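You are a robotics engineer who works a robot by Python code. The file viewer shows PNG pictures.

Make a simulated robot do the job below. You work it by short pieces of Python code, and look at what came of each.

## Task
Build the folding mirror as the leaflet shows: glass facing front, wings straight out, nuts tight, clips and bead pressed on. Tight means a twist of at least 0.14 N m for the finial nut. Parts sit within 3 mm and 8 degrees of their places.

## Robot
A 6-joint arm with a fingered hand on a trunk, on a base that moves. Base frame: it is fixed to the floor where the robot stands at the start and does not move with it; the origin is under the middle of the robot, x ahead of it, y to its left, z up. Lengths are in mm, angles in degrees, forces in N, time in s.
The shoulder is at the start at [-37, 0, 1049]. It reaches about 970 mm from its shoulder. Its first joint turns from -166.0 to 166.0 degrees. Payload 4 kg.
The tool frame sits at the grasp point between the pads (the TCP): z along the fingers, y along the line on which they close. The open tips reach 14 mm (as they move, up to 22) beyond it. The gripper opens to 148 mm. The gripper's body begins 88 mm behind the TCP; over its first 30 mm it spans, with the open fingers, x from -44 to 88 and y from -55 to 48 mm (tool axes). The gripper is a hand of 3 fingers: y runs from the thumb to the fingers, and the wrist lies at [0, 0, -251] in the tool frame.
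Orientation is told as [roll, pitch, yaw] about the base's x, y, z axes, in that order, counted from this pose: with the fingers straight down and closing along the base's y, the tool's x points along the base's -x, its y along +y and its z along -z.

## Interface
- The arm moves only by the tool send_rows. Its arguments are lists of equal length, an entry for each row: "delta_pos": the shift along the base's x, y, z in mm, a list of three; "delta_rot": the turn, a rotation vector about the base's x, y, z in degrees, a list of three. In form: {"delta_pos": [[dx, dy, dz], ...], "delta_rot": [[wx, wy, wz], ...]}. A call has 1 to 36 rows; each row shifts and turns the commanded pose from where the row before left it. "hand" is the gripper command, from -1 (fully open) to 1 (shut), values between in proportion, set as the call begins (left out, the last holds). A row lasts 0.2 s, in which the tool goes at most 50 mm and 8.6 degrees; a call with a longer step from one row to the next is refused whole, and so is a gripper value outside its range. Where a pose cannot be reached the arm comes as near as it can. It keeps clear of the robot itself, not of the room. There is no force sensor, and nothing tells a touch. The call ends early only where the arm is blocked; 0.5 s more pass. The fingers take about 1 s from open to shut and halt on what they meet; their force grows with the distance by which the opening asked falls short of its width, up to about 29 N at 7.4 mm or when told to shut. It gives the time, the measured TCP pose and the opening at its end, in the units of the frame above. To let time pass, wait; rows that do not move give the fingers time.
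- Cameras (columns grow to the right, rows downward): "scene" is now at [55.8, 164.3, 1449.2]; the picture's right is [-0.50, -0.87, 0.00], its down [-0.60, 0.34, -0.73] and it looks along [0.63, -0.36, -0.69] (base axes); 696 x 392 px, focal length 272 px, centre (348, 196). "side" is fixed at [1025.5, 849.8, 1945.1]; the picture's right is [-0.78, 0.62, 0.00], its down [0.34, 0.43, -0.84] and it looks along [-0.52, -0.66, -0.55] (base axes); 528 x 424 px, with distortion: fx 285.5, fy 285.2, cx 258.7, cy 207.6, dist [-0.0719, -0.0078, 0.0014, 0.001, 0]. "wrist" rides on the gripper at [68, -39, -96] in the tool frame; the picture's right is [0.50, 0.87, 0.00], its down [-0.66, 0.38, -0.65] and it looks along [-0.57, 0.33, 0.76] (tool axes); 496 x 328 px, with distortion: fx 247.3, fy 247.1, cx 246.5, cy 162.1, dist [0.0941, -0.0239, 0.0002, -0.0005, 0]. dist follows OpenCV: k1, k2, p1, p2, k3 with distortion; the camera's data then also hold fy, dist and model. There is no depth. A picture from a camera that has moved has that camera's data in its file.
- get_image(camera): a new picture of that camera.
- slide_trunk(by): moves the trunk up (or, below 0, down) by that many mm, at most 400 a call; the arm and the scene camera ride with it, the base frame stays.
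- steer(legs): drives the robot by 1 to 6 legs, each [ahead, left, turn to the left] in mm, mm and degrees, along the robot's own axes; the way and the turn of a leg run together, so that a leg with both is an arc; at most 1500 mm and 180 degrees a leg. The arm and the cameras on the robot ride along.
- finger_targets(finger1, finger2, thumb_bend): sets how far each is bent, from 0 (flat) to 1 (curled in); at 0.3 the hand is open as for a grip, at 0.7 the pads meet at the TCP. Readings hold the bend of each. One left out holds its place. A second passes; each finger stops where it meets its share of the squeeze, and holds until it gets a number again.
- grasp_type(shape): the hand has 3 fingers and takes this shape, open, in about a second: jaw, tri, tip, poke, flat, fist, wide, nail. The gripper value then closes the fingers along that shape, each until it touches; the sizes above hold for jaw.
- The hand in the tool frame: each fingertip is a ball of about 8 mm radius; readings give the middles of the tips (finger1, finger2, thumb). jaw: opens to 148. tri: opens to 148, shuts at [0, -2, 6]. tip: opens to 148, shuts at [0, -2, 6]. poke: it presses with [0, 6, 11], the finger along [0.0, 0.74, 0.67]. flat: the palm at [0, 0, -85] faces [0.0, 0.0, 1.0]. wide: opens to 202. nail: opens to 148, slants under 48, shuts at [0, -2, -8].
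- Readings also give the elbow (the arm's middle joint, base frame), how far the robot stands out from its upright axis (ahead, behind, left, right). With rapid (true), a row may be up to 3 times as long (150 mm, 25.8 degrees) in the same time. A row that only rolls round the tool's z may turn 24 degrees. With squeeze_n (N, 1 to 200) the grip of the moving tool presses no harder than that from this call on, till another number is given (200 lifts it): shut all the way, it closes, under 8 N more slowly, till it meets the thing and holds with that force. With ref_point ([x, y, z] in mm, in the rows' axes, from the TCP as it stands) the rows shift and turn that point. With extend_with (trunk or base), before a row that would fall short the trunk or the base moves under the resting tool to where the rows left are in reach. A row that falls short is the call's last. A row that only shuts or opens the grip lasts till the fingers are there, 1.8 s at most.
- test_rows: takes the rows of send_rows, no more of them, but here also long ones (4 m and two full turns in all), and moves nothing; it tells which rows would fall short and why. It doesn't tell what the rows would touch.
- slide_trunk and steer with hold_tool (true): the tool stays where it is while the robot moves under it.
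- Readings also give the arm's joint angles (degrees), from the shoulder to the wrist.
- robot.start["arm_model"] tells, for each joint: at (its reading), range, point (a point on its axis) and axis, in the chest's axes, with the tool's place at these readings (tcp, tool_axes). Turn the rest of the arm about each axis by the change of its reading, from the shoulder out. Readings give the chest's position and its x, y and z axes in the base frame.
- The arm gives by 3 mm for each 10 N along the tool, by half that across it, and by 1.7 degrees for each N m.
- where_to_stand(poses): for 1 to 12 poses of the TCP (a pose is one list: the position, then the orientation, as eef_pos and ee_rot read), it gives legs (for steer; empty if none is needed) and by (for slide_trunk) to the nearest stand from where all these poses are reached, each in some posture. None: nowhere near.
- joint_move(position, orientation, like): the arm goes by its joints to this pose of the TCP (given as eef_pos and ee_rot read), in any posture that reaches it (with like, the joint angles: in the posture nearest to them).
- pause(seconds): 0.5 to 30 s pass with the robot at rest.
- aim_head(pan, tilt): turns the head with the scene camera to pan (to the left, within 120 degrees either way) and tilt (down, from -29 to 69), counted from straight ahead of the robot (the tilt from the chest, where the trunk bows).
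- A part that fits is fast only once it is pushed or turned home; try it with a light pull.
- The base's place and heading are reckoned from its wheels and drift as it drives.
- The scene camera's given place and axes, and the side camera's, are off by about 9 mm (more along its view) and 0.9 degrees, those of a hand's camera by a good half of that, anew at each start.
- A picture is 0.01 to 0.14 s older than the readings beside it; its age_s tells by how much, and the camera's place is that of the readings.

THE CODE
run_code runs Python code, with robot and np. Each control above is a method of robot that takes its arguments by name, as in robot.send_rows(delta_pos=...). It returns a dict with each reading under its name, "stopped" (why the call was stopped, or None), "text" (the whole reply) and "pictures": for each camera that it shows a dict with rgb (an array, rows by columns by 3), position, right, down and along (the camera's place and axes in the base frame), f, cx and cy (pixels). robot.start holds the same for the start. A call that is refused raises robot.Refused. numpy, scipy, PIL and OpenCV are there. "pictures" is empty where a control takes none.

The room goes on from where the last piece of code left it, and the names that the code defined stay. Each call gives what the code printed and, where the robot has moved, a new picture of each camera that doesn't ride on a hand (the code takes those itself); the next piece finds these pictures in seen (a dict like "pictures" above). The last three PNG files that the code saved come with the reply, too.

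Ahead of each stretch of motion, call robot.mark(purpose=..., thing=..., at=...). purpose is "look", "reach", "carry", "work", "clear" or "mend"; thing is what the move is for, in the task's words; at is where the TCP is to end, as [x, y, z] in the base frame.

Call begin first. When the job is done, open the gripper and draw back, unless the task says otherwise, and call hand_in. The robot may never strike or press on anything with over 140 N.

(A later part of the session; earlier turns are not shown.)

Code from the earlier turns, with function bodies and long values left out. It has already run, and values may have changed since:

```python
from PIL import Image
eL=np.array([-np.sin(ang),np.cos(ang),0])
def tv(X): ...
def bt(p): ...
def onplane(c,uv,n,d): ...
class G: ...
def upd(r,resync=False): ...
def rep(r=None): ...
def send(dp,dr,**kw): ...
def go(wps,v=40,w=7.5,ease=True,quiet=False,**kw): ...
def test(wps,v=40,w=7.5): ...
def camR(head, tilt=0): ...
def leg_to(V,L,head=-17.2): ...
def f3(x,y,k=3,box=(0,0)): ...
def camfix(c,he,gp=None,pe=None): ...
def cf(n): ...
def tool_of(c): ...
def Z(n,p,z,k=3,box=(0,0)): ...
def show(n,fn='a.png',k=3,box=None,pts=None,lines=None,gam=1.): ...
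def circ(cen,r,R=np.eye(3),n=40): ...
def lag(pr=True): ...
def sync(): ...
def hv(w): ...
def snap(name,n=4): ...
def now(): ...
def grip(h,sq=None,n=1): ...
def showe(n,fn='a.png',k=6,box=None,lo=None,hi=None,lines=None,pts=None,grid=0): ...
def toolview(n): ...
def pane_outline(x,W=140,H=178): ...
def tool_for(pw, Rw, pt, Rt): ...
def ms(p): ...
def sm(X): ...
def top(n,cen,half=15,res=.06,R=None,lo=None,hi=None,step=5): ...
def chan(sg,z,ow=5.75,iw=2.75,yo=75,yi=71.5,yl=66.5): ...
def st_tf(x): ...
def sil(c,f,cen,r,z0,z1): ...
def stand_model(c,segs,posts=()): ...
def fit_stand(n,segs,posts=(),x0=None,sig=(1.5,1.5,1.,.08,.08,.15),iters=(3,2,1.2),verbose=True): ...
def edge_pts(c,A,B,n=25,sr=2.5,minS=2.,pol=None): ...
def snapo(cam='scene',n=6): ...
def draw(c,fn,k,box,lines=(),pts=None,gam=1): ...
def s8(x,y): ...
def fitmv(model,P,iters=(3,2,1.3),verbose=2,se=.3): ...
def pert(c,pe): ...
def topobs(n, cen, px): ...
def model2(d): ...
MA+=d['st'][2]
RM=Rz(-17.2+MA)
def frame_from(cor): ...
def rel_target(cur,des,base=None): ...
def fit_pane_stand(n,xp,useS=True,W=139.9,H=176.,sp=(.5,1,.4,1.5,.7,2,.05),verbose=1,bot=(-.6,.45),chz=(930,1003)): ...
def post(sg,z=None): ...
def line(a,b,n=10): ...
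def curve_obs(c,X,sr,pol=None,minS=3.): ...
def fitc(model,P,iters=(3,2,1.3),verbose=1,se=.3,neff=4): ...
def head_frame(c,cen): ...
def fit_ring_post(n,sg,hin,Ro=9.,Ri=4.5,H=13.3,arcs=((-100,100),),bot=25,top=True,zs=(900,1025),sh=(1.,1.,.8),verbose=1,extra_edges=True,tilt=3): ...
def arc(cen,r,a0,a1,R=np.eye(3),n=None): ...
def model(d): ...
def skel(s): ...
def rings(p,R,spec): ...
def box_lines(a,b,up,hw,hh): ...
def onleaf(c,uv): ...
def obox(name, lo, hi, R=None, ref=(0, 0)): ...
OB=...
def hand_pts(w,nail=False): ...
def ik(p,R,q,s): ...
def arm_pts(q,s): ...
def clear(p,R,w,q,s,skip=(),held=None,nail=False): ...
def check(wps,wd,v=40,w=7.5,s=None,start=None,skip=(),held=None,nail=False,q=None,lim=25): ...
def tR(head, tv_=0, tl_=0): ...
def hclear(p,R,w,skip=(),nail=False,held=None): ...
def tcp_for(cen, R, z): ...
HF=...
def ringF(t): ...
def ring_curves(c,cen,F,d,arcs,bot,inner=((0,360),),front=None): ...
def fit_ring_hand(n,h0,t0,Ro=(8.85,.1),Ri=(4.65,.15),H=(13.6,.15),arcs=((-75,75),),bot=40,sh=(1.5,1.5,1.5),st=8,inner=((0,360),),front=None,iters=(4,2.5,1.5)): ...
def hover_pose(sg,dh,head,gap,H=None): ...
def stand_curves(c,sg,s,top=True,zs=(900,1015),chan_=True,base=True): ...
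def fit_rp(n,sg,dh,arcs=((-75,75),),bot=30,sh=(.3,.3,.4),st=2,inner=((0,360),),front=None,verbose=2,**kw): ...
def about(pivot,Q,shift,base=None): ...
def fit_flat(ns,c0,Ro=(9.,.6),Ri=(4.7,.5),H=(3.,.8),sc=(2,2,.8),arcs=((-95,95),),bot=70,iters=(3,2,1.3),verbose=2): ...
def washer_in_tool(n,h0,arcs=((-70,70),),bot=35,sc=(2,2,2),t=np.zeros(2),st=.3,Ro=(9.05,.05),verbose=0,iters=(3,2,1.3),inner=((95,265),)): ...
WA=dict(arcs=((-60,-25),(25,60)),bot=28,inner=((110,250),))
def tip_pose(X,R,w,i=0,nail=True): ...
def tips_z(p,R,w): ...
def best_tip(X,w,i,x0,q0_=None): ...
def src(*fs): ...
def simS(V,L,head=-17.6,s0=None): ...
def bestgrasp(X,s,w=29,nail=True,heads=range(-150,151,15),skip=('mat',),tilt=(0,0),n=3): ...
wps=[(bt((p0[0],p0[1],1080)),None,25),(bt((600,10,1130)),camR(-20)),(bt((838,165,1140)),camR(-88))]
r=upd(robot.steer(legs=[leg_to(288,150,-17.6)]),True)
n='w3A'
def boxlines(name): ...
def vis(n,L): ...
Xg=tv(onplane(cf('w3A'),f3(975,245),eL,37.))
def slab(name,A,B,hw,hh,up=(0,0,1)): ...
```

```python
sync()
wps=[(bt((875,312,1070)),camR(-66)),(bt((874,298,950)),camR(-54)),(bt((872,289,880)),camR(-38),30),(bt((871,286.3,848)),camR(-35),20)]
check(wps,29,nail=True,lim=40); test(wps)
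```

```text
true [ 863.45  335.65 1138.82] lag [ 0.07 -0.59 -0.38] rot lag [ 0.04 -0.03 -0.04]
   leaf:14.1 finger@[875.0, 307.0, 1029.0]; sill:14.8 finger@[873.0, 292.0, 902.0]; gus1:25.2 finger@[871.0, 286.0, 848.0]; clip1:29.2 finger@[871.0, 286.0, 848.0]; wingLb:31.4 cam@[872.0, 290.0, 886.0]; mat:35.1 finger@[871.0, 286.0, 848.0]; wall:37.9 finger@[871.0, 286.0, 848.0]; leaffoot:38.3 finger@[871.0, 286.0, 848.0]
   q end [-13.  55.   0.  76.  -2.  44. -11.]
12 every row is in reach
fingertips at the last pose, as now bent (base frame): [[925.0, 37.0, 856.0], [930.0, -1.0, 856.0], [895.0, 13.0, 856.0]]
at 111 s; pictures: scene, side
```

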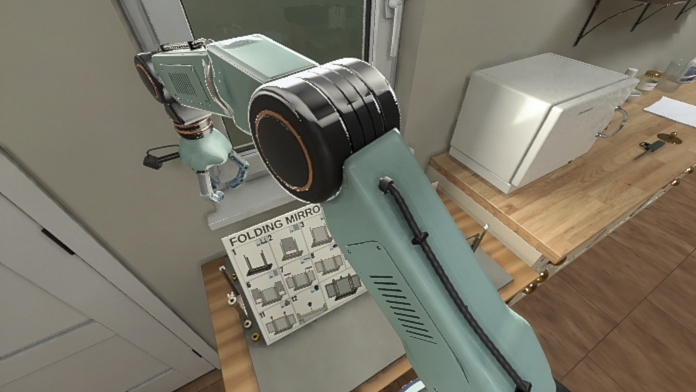

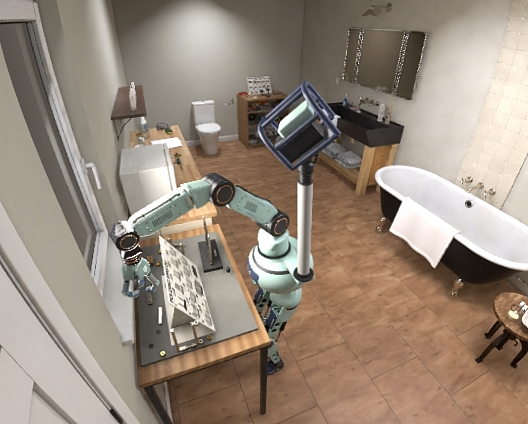

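```python
go(wps,v=35)
snap('w3B'); lag()
d,L_=fit_flat(['w3B'],bt((871,286.3,815.4)),Ro=(9.05,.1),Ri=(4.5,.2),H=(3,.1),sc=(3,3,1.5))
show('w3B','a.png',3,lines=L_)
D=camfix(snapo('side'),G.hd)
A_,l_=arm_pts(G.s['joint angles'],G.s)
def sph(c,P):
    return [circ(p[:3],p[3],np.stack([c['right'],c['down'],c['along']],1)) for p in P]
draw(D,'b.png',7,(100,190,230,370),lines=sph(D,A_[:10])+[line(bt((780,-46,1081)),bt((787,375,1081)))])
print(G.s['chest position'])
```

```text
t 113.7 stop None | tcp [870.67 287.   847.4 ] cmd [871.  286.3 848. ] rot [0.0, 0.3, -81.8] w 28.3 q [-13.1, 55.1, 0.0, 76.3, -1.2, 44.1, -11.6]
true [871.16 286.66 847.61] lag [ 0.16  0.36 -0.39] rot lag [0.25 0.08 0.24]
cost 13.1 c [917.58  13.91 815.37]+-[0.41 0.52 1.1 ] | Ro 9.01+-0.08 | Ri 4.64+-0.11 | H 3.0+-0.1
  out:0.13/0.38(n19,S15); in:-0.07/0.14(n17,S34); bot:-0.00/0.15(n8,S50)
[872.43 284.63 815.37]
[279.3, 69.3, 1164.1]
at 114 s; pictures: scene, side, a.png, b.png
```

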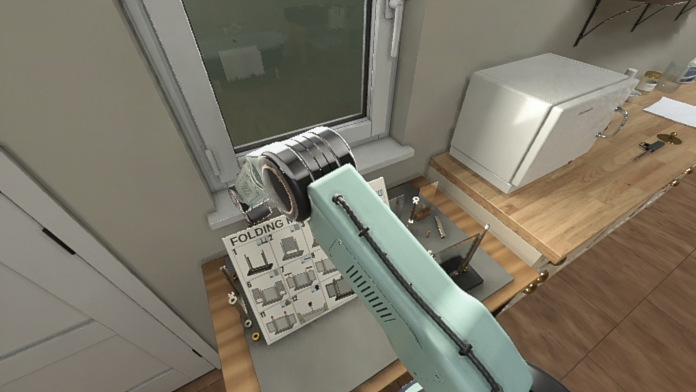

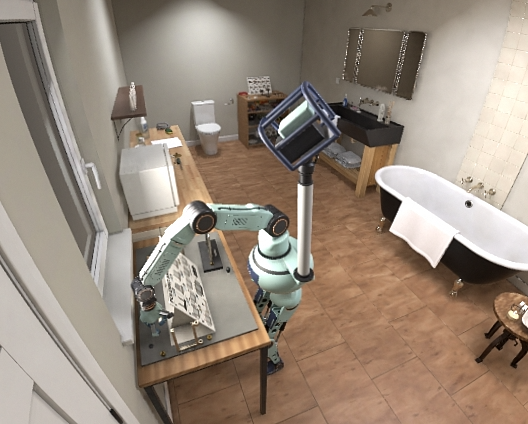

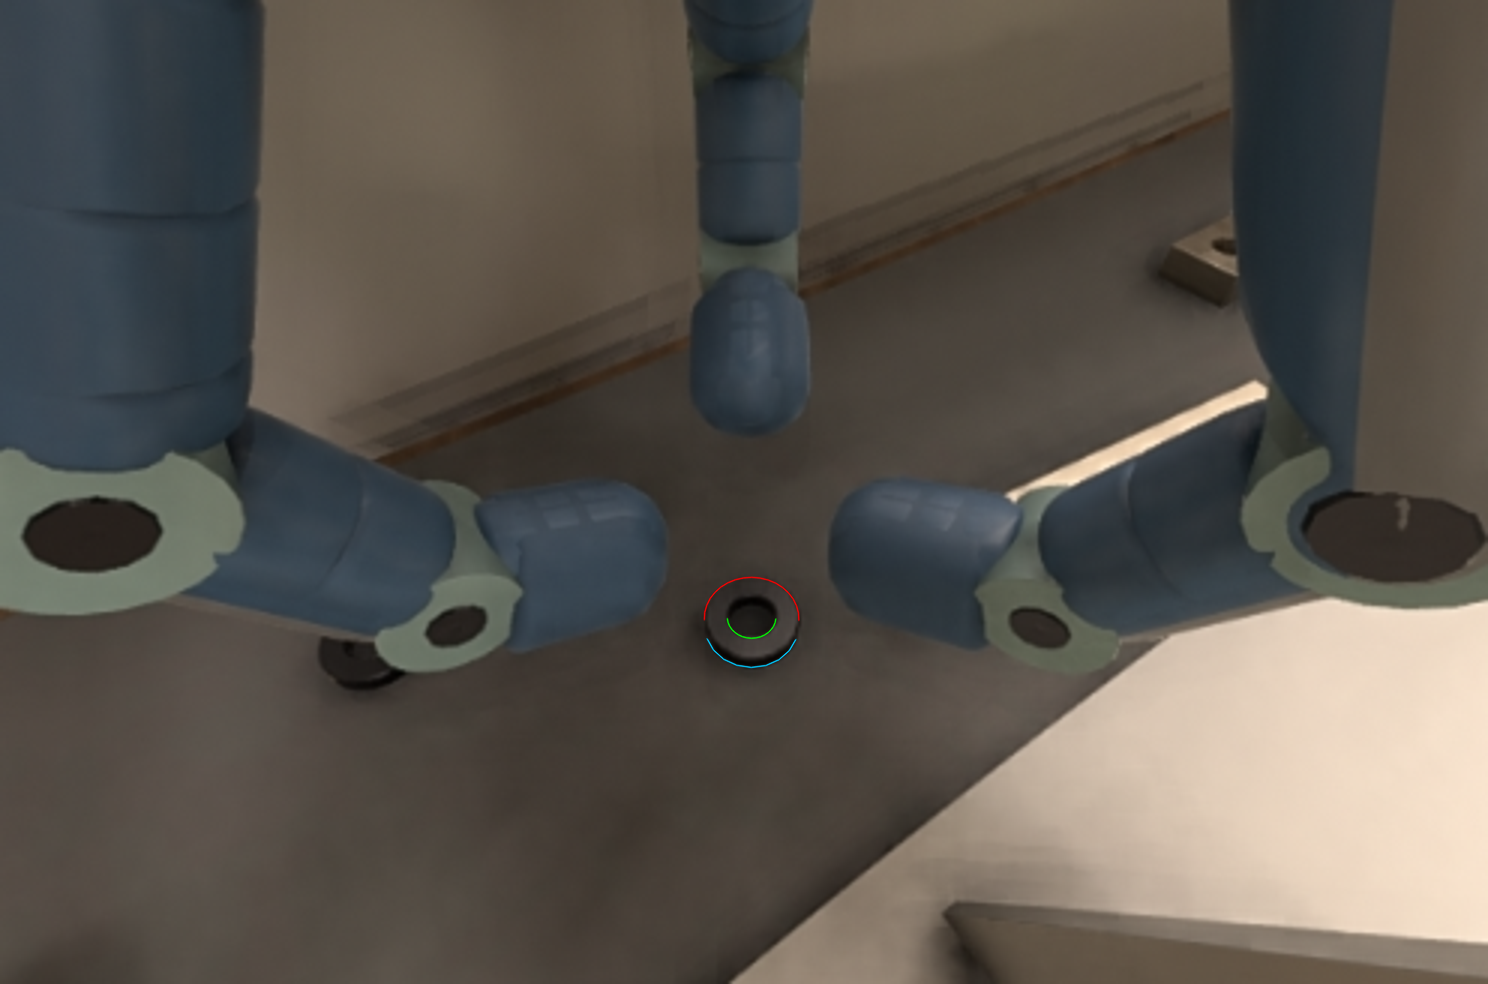

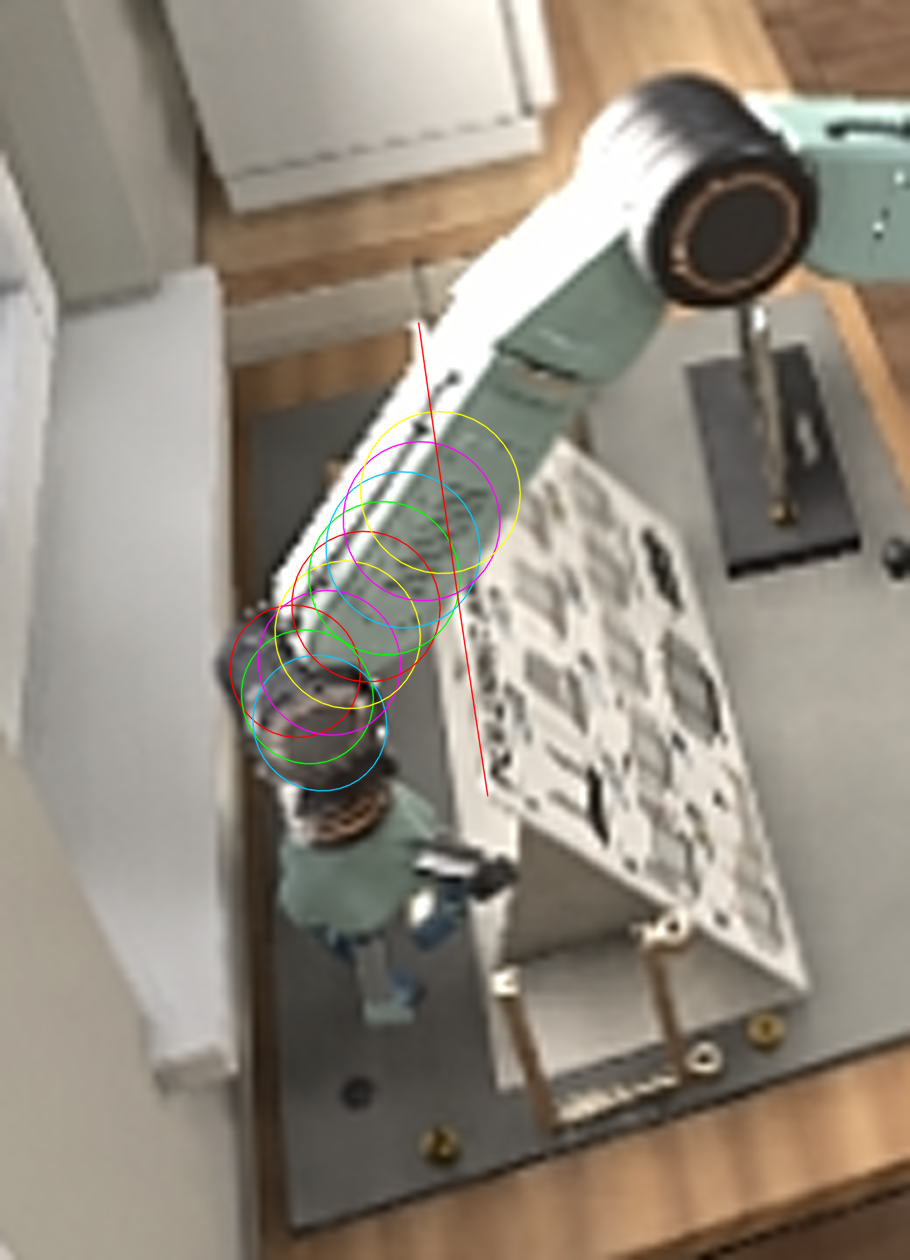

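```python
R=camR(-35); h0=np.array([.45,-.75,0])
p=d['c']-R@HF@h0; p[2]=818
go([(p,R,12)])
snap('w3C'); lag()
dw,L_=washer_in_tool('w3C',np.array([.45,-.75,-2.6]),verbose=2)
showe('w3C','a.png',8,(185,110,315,215),lines=L_); print(G.s['fingertips'],G.s['bend'])
```

```text
t 115.0 stop None | tcp [872.66 285.31 818.1 ] cmd [872.49 285.5  818.  ] rot [-0.1, 0.3, -81.8] w 28.3 q [-12.9, 58.6, 0.0, 74.7, -1.3, 42.2, -11.7]
true [872.47 285.49 817.97] lag [-0.02 -0.01 -0.03] rot lag [0.23 0.17 0.21]
cost 9.5 h [-0.07 -1.16 -1.54]+-[0.58 0.1  0.78] | t [ 0.   -0.04]+-[0.3 0.3] | Ro 9.05+-0.05
  out:-0.10/0.30(n13,S9); in:-0.14/0.16(n17,S30); bot:0.06/0.11(n9,S37)
washer top in tool (fwd,left,up) [-0.07 -1.16 -1.54] tilt [ 0.   -0.04]
[[19.6, 11.4, -8.2], [-18.4, 11.3, -7.7], [0.3, -21.7, -7.7]] [0.67, 0.67, 0.56]
at 115 s; pictures: scene, side, a.png
```

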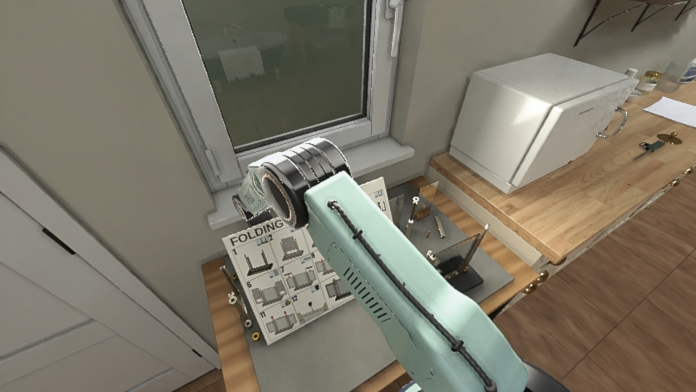

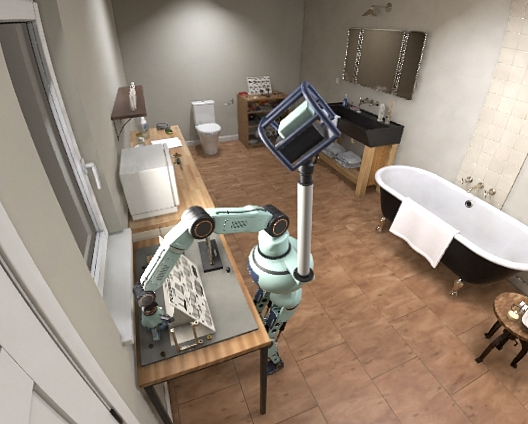

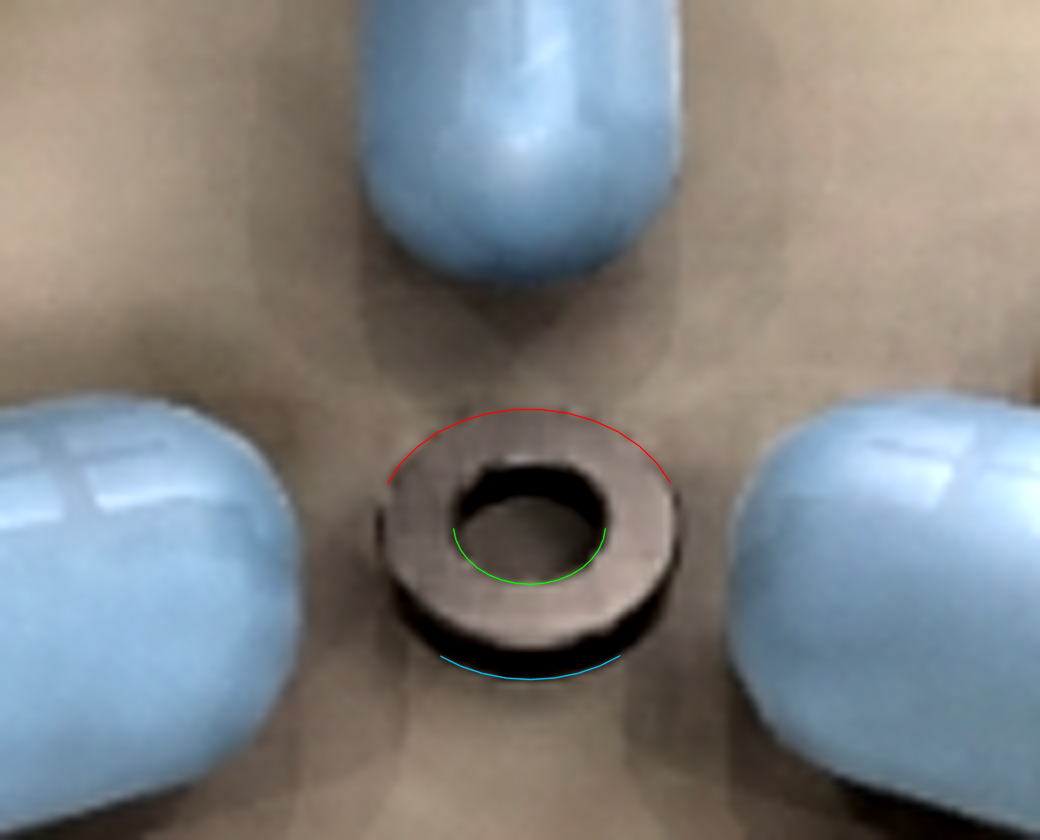

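```python
dd=G.R@HF@np.array([-.2,-.4,0]); dd[2]=-5.9
go([(G.p+dd,None,3)])
snap('w3D'); lag()
dw,L_=washer_in_tool('w3D',np.array([.3,-.75,4.]),verbose=2)
im1=showe('w3D',None,6,(195,110,305,215),lines=L_); print(G.s['fingertips'],G.s['bend'])
dw0,L0=washer_in_tool('w1I',np.array([.3,-.75,4.]))
im2=showe('w1I',None,6,(195,110,305,215),lines=L0); print(G.pics['w1I']['s']['fingertips'])
Image.fromarray(np.hstack([im1,im2])).save('a.png')
```

```text
t 115.9 stop None | tcp [872.27 286.24 812.  ] cmd [872.09 285.29 812.1 ] rot [0.0, 0.3, -81.8] w 28.4 q [-12.9, 59.2, 0.0, 74.5, -1.3, 41.8, -11.7]
true [872.51 286.32 811.57] lag [ 0.41  1.04 -0.53] rot lag [0.24 0.07 0.21]
cost 10.9 h [-0.18 -1.03  4.42]+-[0.58 0.1  0.74] | t [-0.03 -0.01]+-[0.29 0.3 ] | Ro 9.05+-0.05
  out:-0.07/0.37(n13,S7); in:-0.20/0.27(n17,S27); bot:0.03/0.08(n9,S37)
washer top in tool (fwd,left,up) [-0.18 -1.03  4.42] tilt [-0.03 -0.01]
[[19.6, 11.4, -8.2], [-18.4, 11.3, -7.7], [0.3, -21.7, -7.7]] [0.67, 0.67, 0.56]
washer top in tool (fwd,left,up) [0.64 0.29 3.95] tilt [ 0.03 -0.  ]
[[19.2, 11.2, -8.5], [-18.4, 11.2, -8.4], [-0.7, -22.5, -8.6]]
at 116 s; pictures: scene, side, a.png
```

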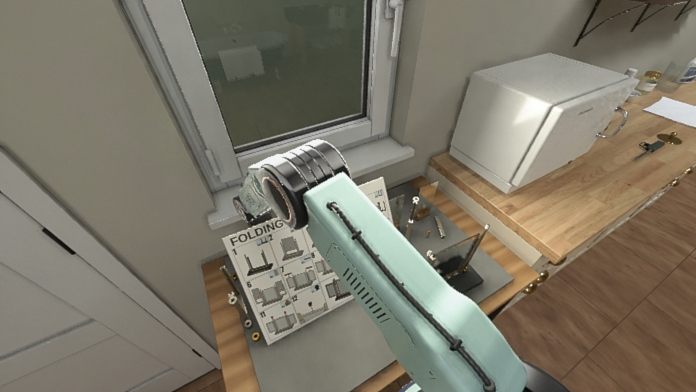

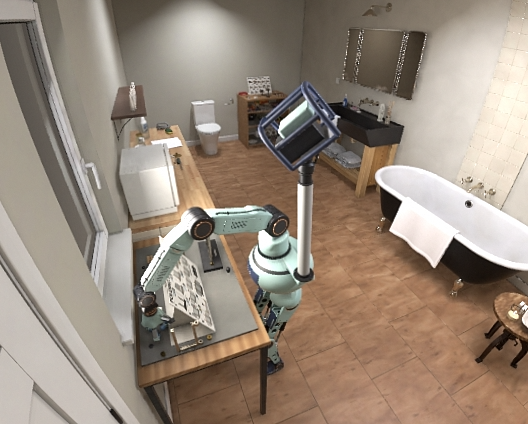

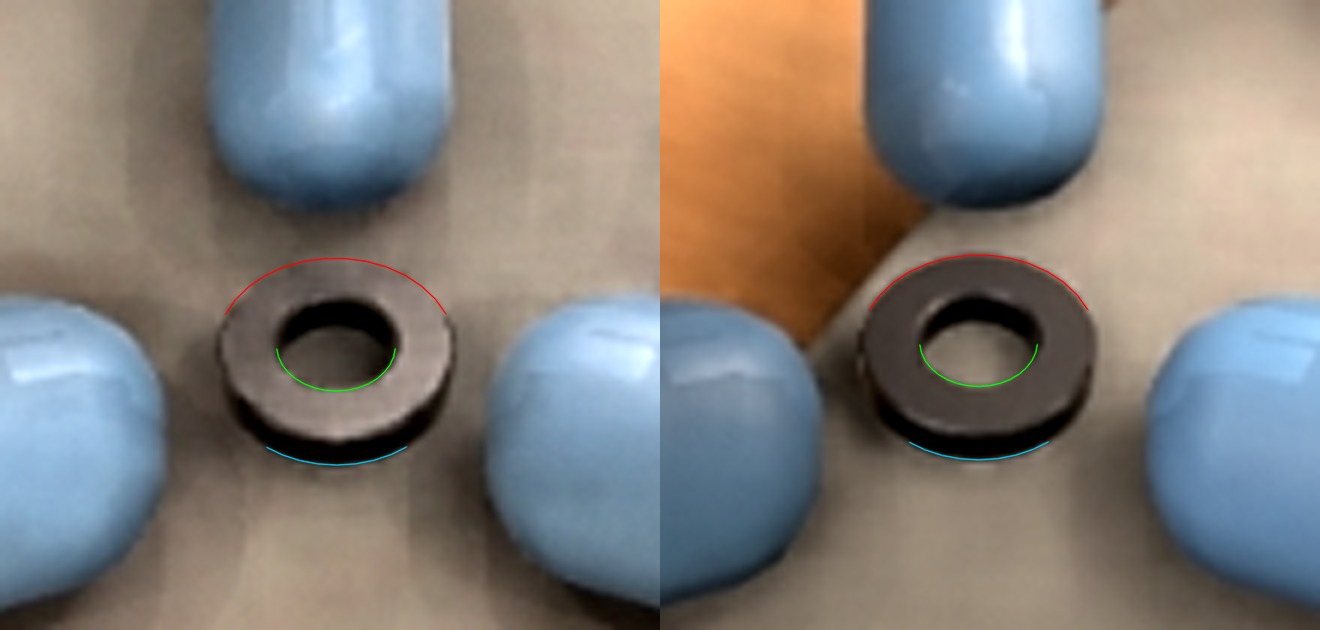

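```python
send([[0,0,-.4]],[[0,0,0]]); print(G.s['fingertips'])
grip(1,5,1); grip(1,5,3)
snap('w3E'); lag()
dw,L_=washer_in_tool('w3E',np.array([.3,-.75,4.]),verbose=2,arcs=((30,80),(-80,-30)))
im1=showe('w3E',None,6,(195,110,305,215),lines=L_)
im2=showe('w1J',None,6,(195,110,305,215)); print(G.pics['w1J']['s']['fingertips'],G.pics['w1J']['s']['gripper_width'])
Image.fromarray(np.hstack([im1,im2])).save('a.png'); print(WA)
```

```text
[[19.6, 11.4, -8.2], [-18.4, 11.3, -7.7], [0.3, -21.7, -7.7]]
t 116.9 stop None | tcp [872.14 286.3  812.  ] cmd [872.09 285.29 811.7 ] rot [0.0, 0.3, -81.8] w 16.6 q [-12.9, 59.2, 0.0, 74.5, -1.3, 41.8, -11.7]
[[13.7, 7.6, -8.2], [-13.8, 8.2, -8.1], [-0.7, -14.9, -8.4]] [0.71, 0.71, 0.6]
t 117.7 stop None | tcp [872.14 286.3  812.1 ] cmd [872.09 285.29 811.7 ] rot [0.0, 0.3, -81.8] w 14.2 q [-12.9, 59.2, 0.0, 74.5, -1.3, 41.8, -11.7]
[[11.9, 7.6, -8.8], [-11.7, 6.7, -9.4], [-0.9, -14.8, -8.8]] [0.72, 0.72, 0.59]
true [872.38 286.4  811.71] lag [0.29 1.11 0.01] rot lag [0.25 0.08 0.21]
cost 18.3 h [ 0.61 -0.85  3.77]+-[0.54 0.09 0.66] | t [-0.    0.02]+-[0.29 0.3 ] | Ro 9.04+-0.05
  out:0.01/0.38(n5,S8); out:0.10/0.16(n3,S4); in:-0.11/0.15(n17,S22); bot:0.04/0.09(n8,S17)
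washer top in tool (fwd,left,up) [ 0.61 -0.85  3.77] tilt [-0.    0.02]
[[11.7, 7.3, -8.8], [-12.5, 7.2, -8.0], [-0.2, -13.9, -8.0]] 13.2
{'arcs': ((-60, -25), (25, 60)), 'bot': 28, 'inner': ((110, 250),)}
at 118 s; pictures: scene, side, a.png
```

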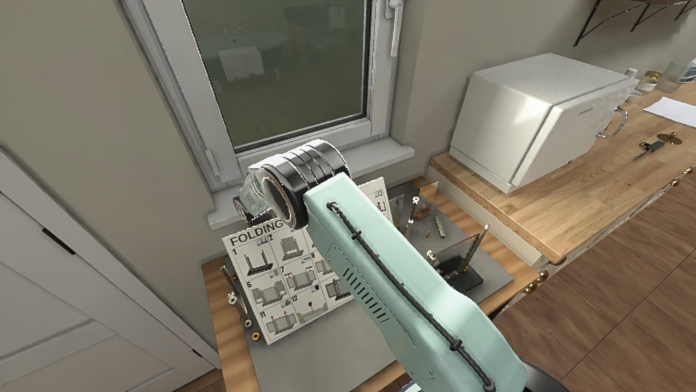

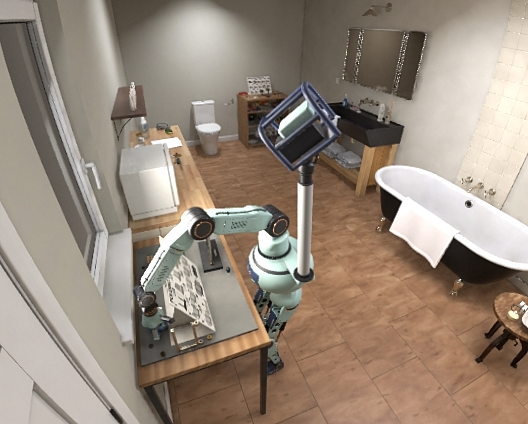

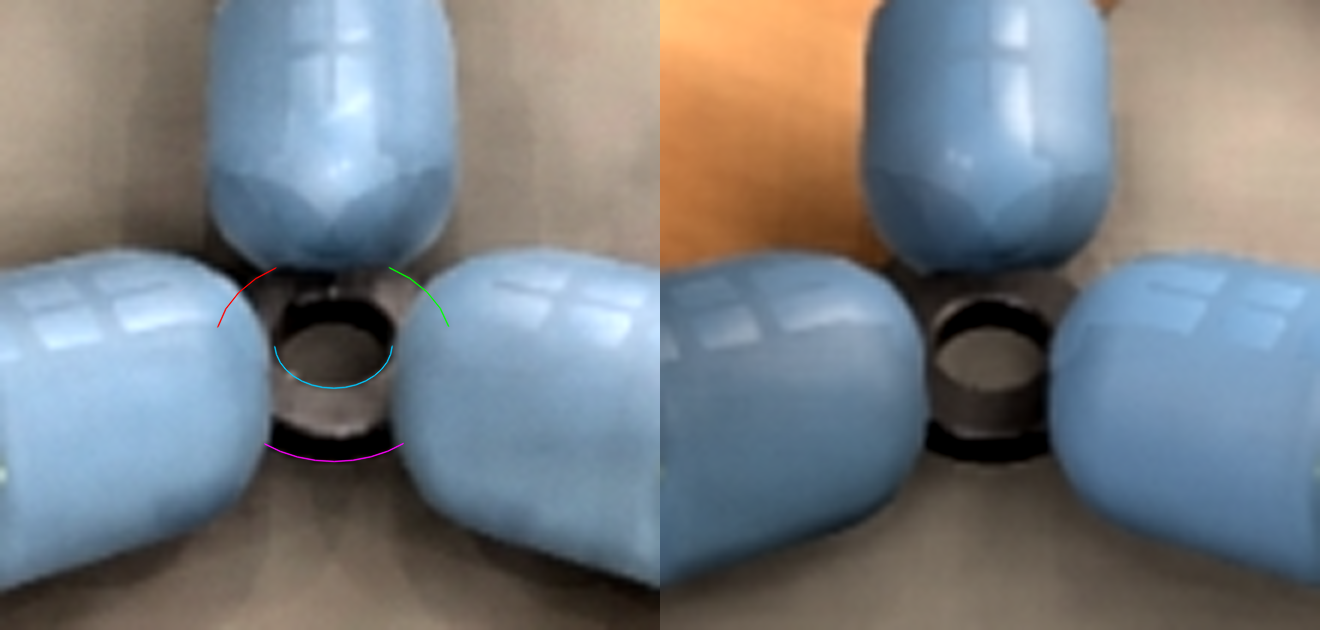

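```python
robot.mark(purpose='carry',thing='washer',at=(post(-1)+[0,0,-14]).round(0).tolist())
send([[0,0,3],[0,0,5],[0,0,8]],np.zeros((3,3))); rep()
snap('w3F')
dw,L_=washer_in_tool('w3F',np.array([.45,-.75,3.]),verbose=2,**WA)
im1=showe('w3F',None,6,(195,110,305,215),lines=L_)
im2=showe('w1L',None,6,(195,110,305,215))
Image.fromarray(np.hstack([im1,im2])).save('a.png'); print(G.s['fingertips'])
```

```text
t 118.7 stop None | tcp [871.88 286.12 827.7 ] cmd [872.09 285.29 827.7 ] rot [0.0, 0.3, -81.8] w 14.2 q [-12.9, 57.4, 0.0, 75.3, -1.3, 42.7, -11.7]
cost 16.5 h [ 1.06 -1.04  3.08]+-[0.54 0.1  0.66] | t [-0.01 -0.02]+-[0.29 0.3 ] | Ro 9.04+-0.05
  out:-0.03/0.51(n5,S9); out:0.05/0.25(n4,S13); in:-0.17/0.17(n14,S16); bot:0.03/0.04(n9,S34)
washer top in tool (fwd,left,up) [ 1.06 -1.04  3.08] tilt [-0.01 -0.02]
[[11.9, 7.6, -8.8], [-11.7, 6.7, -9.4], [-0.9, -14.8, -8.8]]
at 119 s; pictures: scene, side, a.png
```

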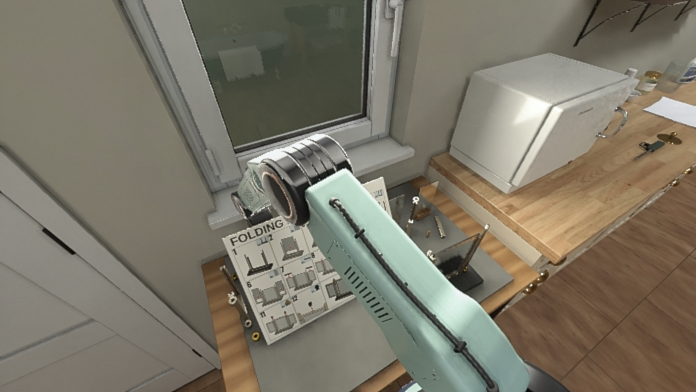

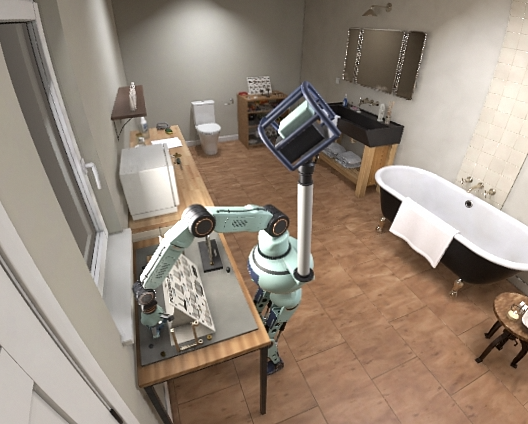

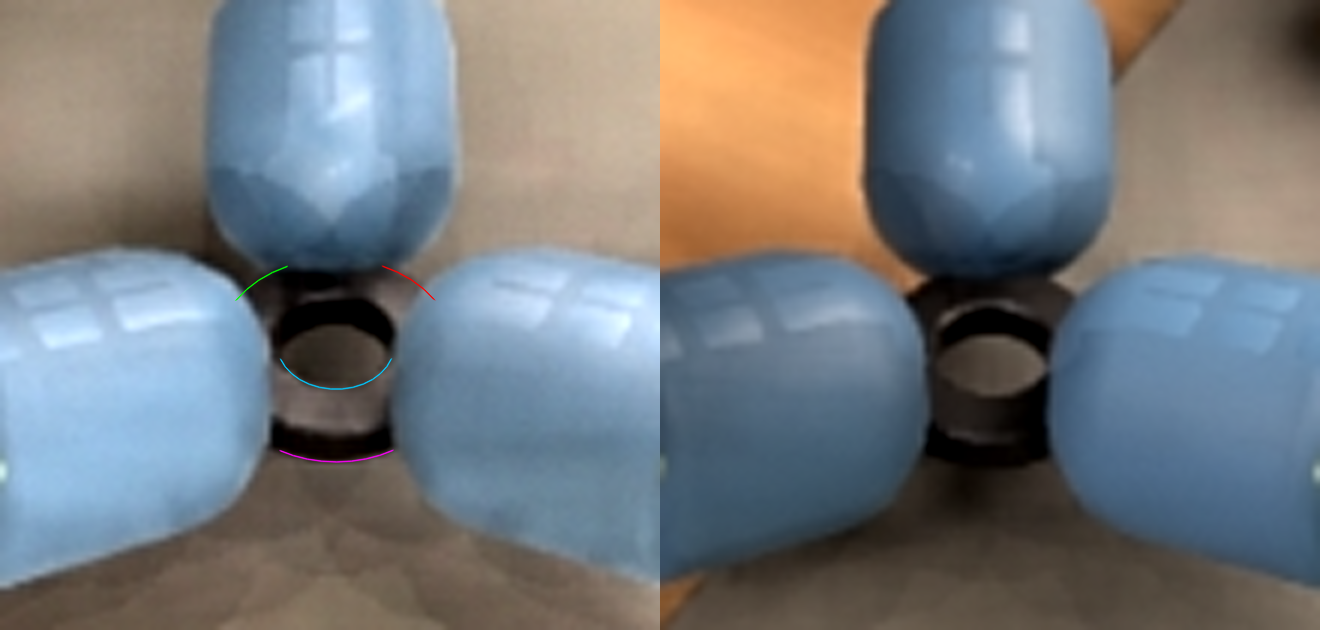

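```python
dh=dict(h=HF@np.array([.8,-1.,3.4]),t=np.zeros(2),Ro=9.05,Ri=4.5,H=3.,bv=0.)
ph,Rh=hover_pose(-1,dh,MA,18)
wps=[(bt((873,289,870)),camR(-38),20),(bt((874,296,950)),camR(-54),30),(bt((876,296,1060)),camR(-60),35),(bt((868,280,1112)),camR(-58),30),(bt((790,170,1130)),camR(-45)),(bt((575,-150,1100)),camR(-8)),(ph+[0,0,12],Rh,25),(ph,Rh,12)]
check(wps,15,nail=True,lim=40); test(wps)
```

```text
mat:14.8 finger@[872.0, 285.0, 828.0]; clip1:15.9 finger@[872.0, 285.0, 828.0]; mirror:17.1 finger@[536.0, -191.0, 1060.0]; sill:17.9 finger@[873.0, 292.0, 903.0]; leaf:18.8 finger@[876.0, 296.0, 1034.0]; gus1:21.7 cam@[872.0, 285.0, 828.0]; leaffoot:23.8 finger@[872.0, 285.0, 828.0]; wingLb:29.2 cam@[873.0, 290.0, 885.0]
   q end [  54.   14.    0.  115.    5.   49. -113.]
28 every row is in reach
fingertips at the last pose, as now bent (base frame): [[453.0, -327.0, 1068.0], [468.0, -346.0, 1068.0], [444.0, -350.0, 1068.0]]
at 119 s; pictures: scene, side
```

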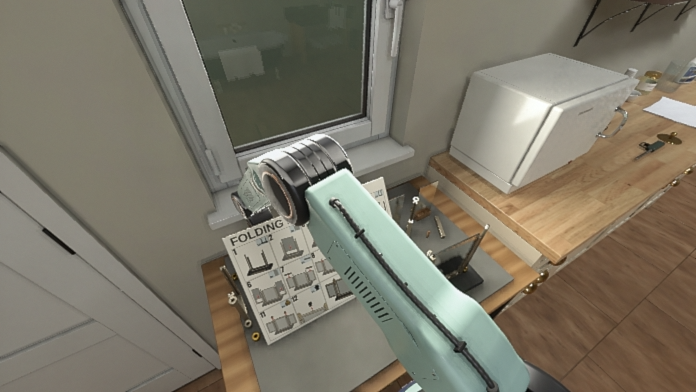

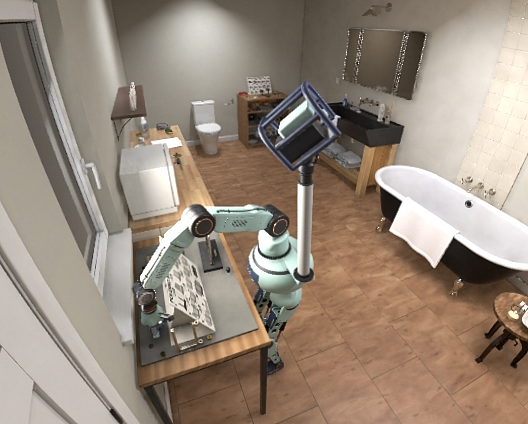

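```python
go(wps)
snap('w3G'); lag()
def fit_rp(n,sg,dh,arcs=((-75,75),),bot=30,sh=(.3,.3,.4),st=2,inner=((0,360),),front=None,verbose=2,ss=(.9,.9,.6),s0=(0,0,0),iters=(3,2,1.3),**kw):
    c=cf(n); pT,RT=tool_of(n)
    def model(d):
        F=RT@ringF(d['t']); cen=pT+RT@d['h']; e=dict(dh); e.update(d)
        cv=ring_curves(c,cen,F,e,arcs,bot,inner,front)+stand_curves(c,sg,d['s'],**kw)
        G.bc=cen-F[:,2]*dh['H']; G.F=F
        return cv,np.zeros(1)
    d,cv=fitc(model,dict(h=(dh['h'],np.array(sh)),t=(dh['t'],st),s=(np.array(s0,float),np.array(ss))),verbose=verbose,iters=iters)
    off=(G.bc-post(sg))@RM-d['s']; print('OFF',off,'axis lean',np.degrees(G.F[:,2]@RM)[:2])
    return d,off,[x[1] for x in cv]
c=cf('w3G')
show('w3G','a.png',3,lines=[x[1] for x in stand_curves(c,-1,np.zeros(3))]+vis('w3G',boxlines('mbase')))
```

```text
t 124.7 stop None | tcp [ 536.55 -190.25 1060.2 ] cmd [ 536.31 -191.34 1059.7 ] rot [0.1, 0.1, -51.3] w 12.9 q [53.8, 13.9, 0.0, 114.8, 5.1, 48.9, -113.2]
true [ 536.38 -190.19 1060.41] lag [0.07 1.15 0.71] rot lag [0.16 0.05 0.04]
at 125 s; pictures: scene, side, a.png
```

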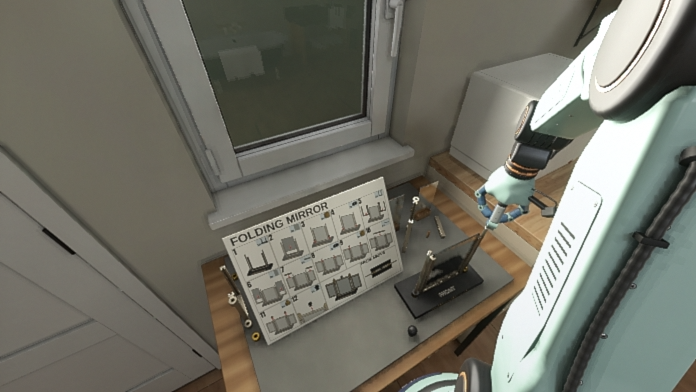

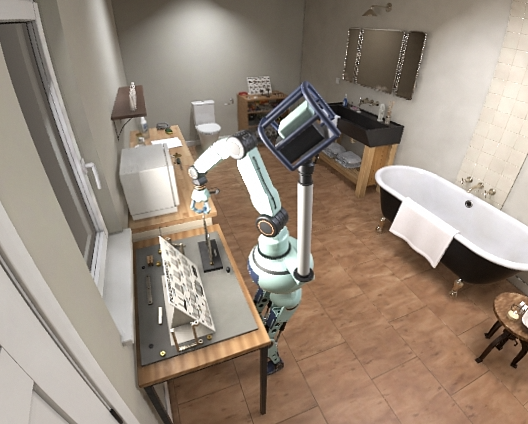

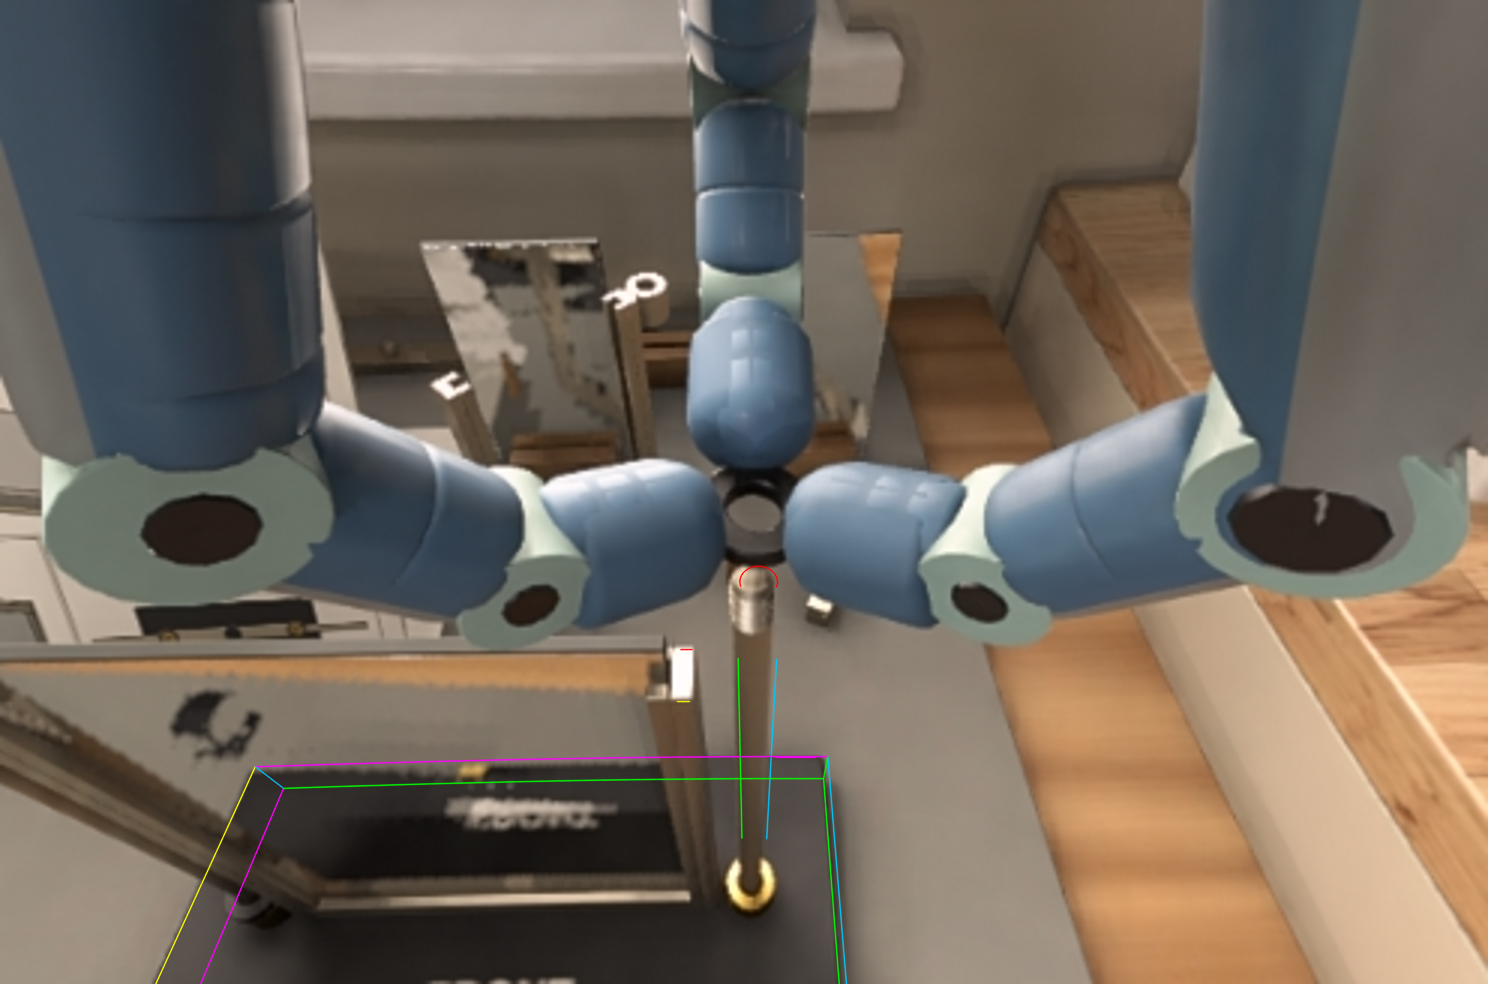

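```python
d,off,L_=fit_rp('w3G',-1,dh,sh=(.5,.5,.5),st=1,ss=(2,2,.6),s0=(0,1.2,0),top=(-100,100),**WA)
showe('w3G','a.png',7,(195,130,305,260),lines=L_); print(d['h']@HF, G.s['fingertips'])
```

```text
cost 40.6 h [-0.72 -1.38 -3.12]+-[0.25 0.16 0.35] | t [ 0.79 -1.07]+-[0.78 0.66] | s [ 0.72  1.01 -0.33]+-[0.26 0.09 0.49]
  out:-0.01/0.15(n4,S38); out:-0.09/0.09(n4,S59); in:-0.13/0.31(n14,S41); bot:-0.11/0.11(n9,S91); ptop:-0.12/0.78(n18,S125); sil:-0.28/0.28(n25,S25); sil:0.20/0.29(n22,S24); bb:0.01/0.01(n8,S60); chf:0.05/0.05(n4,S178); chb:-0.02/0.02(n4,S141)
OFF [-1.54 -0.37 18.75] axis lean [-1.01 -0.95]
[-0.06 -1.55  3.12] [[11.7, 6.2, -9.2], [-11.3, 5.6, -8.6], [-0.5, -14.9, -8.0]]
at 125 s; pictures: a.png
```

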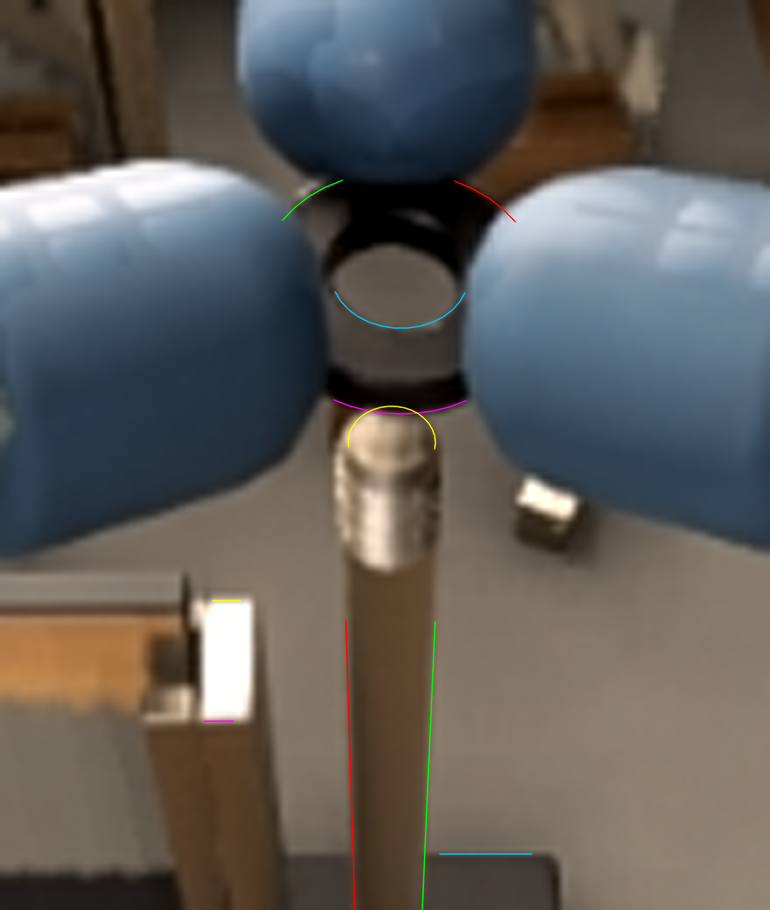

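```python
dh.update(h=d['h'],t=d['t']*.5); sR=d['s']
go([(G.p+RM@np.array([1.5,.55,-16.2]),None,8)])
snap('w3H'); lag()
d,off,L_=fit_rp('w3H',-1,dh,sh=(.4,.4,.4),st=1,ss=(1,1,.6),s0=sR,top=False,**WA)
showe('w3H','a.png',7,(195,130,305,260),lines=L_+[circ(post(-1)+RM@d['s'],3.3)]); print(d['h']@HF, G.s['fingertips'])
```

```text
t 125.7 stop None | tcp [ 537.81 -190.59 1044.  ] cmd [ 537.85 -190.9  1043.5 ] rot [0.1, 0.1, -51.3] w 13.0 q [53.5, 15.5, 0.0, 115.7, 5.2, 46.3, -113.1]
true [ 537.83 -190.39 1043.31] lag [-0.02  0.51 -0.19] rot lag [0.07 0.05 0.04]
cost 31.2 h [-1.04 -1.23 -3.31]+-[0.22 0.15 0.29] | t [ 0.78 -0.3 ]+-[0.81 0.63] | s [ 0.73  0.79 -0.57]+-[0.29 0.09 0.5 ]
  out:0.02/0.02(n3,S59); out:-0.09/0.20(n5,S37); in:0.16/0.36(n11,S42); bot:-0.02/0.10(n9,S101); sil:-0.24/0.24(n25,S31); sil:0.25/0.27(n21,S39); bb:-0.20/0.20(n8,S70); chf:0.50/0.50(n4,S159); chb:-0.18/0.18(n4,S160)
OFF [ 0.22 -0.28  2.1 ] axis lean [-0.24 -0.85]
[ 0.29 -1.59  3.31] [[11.7, 6.2, -9.2], [-12.6, 6.6, -8.9], [-0.5, -14.9, -8.0]]
at 126 s; pictures: scene, side, a.png
```

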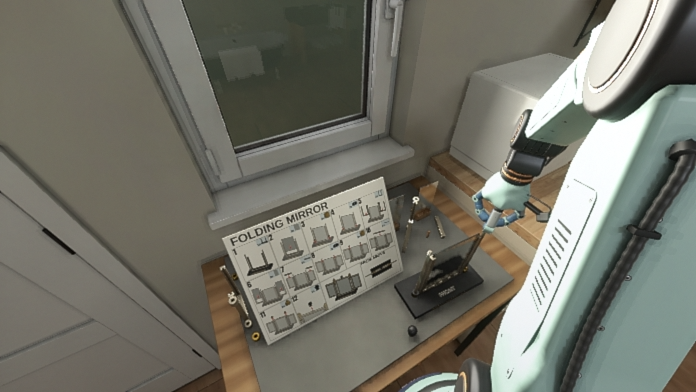

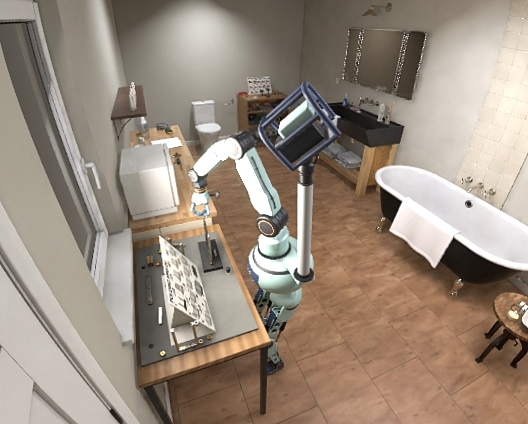

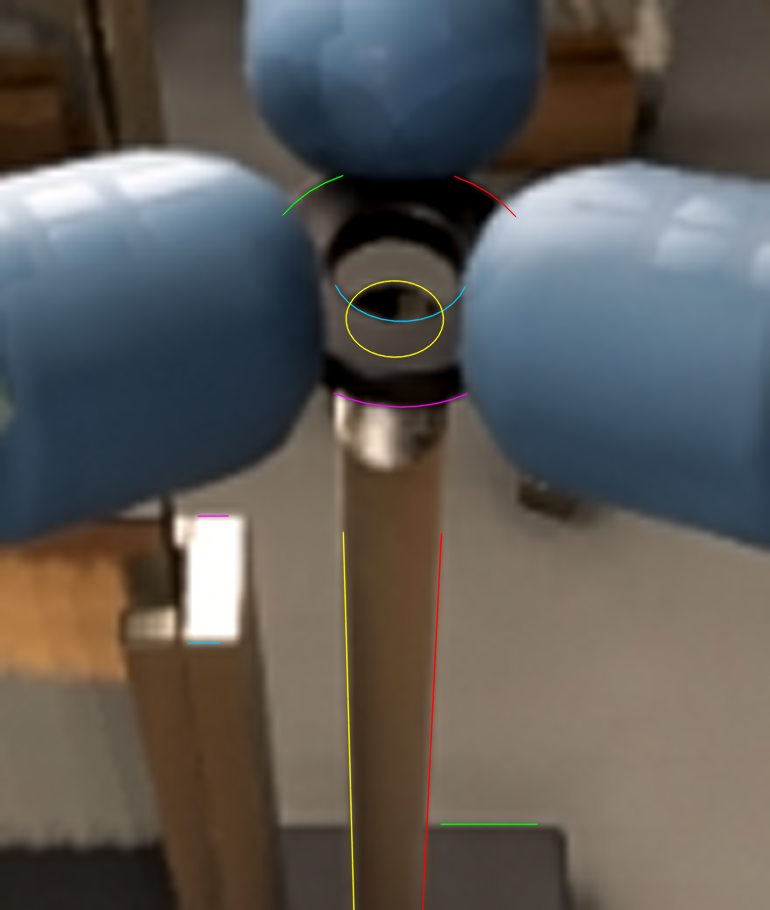

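```python
e=RM@np.array([-.15,.3,0])
send([e+[0,0,-1.5],[0,0,-2],[0,0,-2],[0,0,-2.5]],np.zeros((4,3))); rep()
snap('w3I'); lag()
showe('w3I','a.png',7,(195,130,305,260),lines=[circ(post(-1)+RM@d['s'],3.3)]); print(G.s['fingertips'])
```

```text
t 126.8 stop None | tcp [ 537.13 -190.07 1036.7 ] cmd [ 537.72 -190.59 1035.5 ] rot [0.1, 0.1, -51.3] w 12.9 q [53.3, 16.0, 0.0, 116.3, 5.3, 45.1, -113.0]
true [ 537.36 -189.99 1036.42] lag [-0.36  0.6   0.92] rot lag [0.09 0.04 0.06]
[[11.7, 6.2, -9.2], [-14.1, 5.9, -8.6], [-0.5, -14.9, -8.0]]
at 127 s; pictures: scene, side, a.png
```

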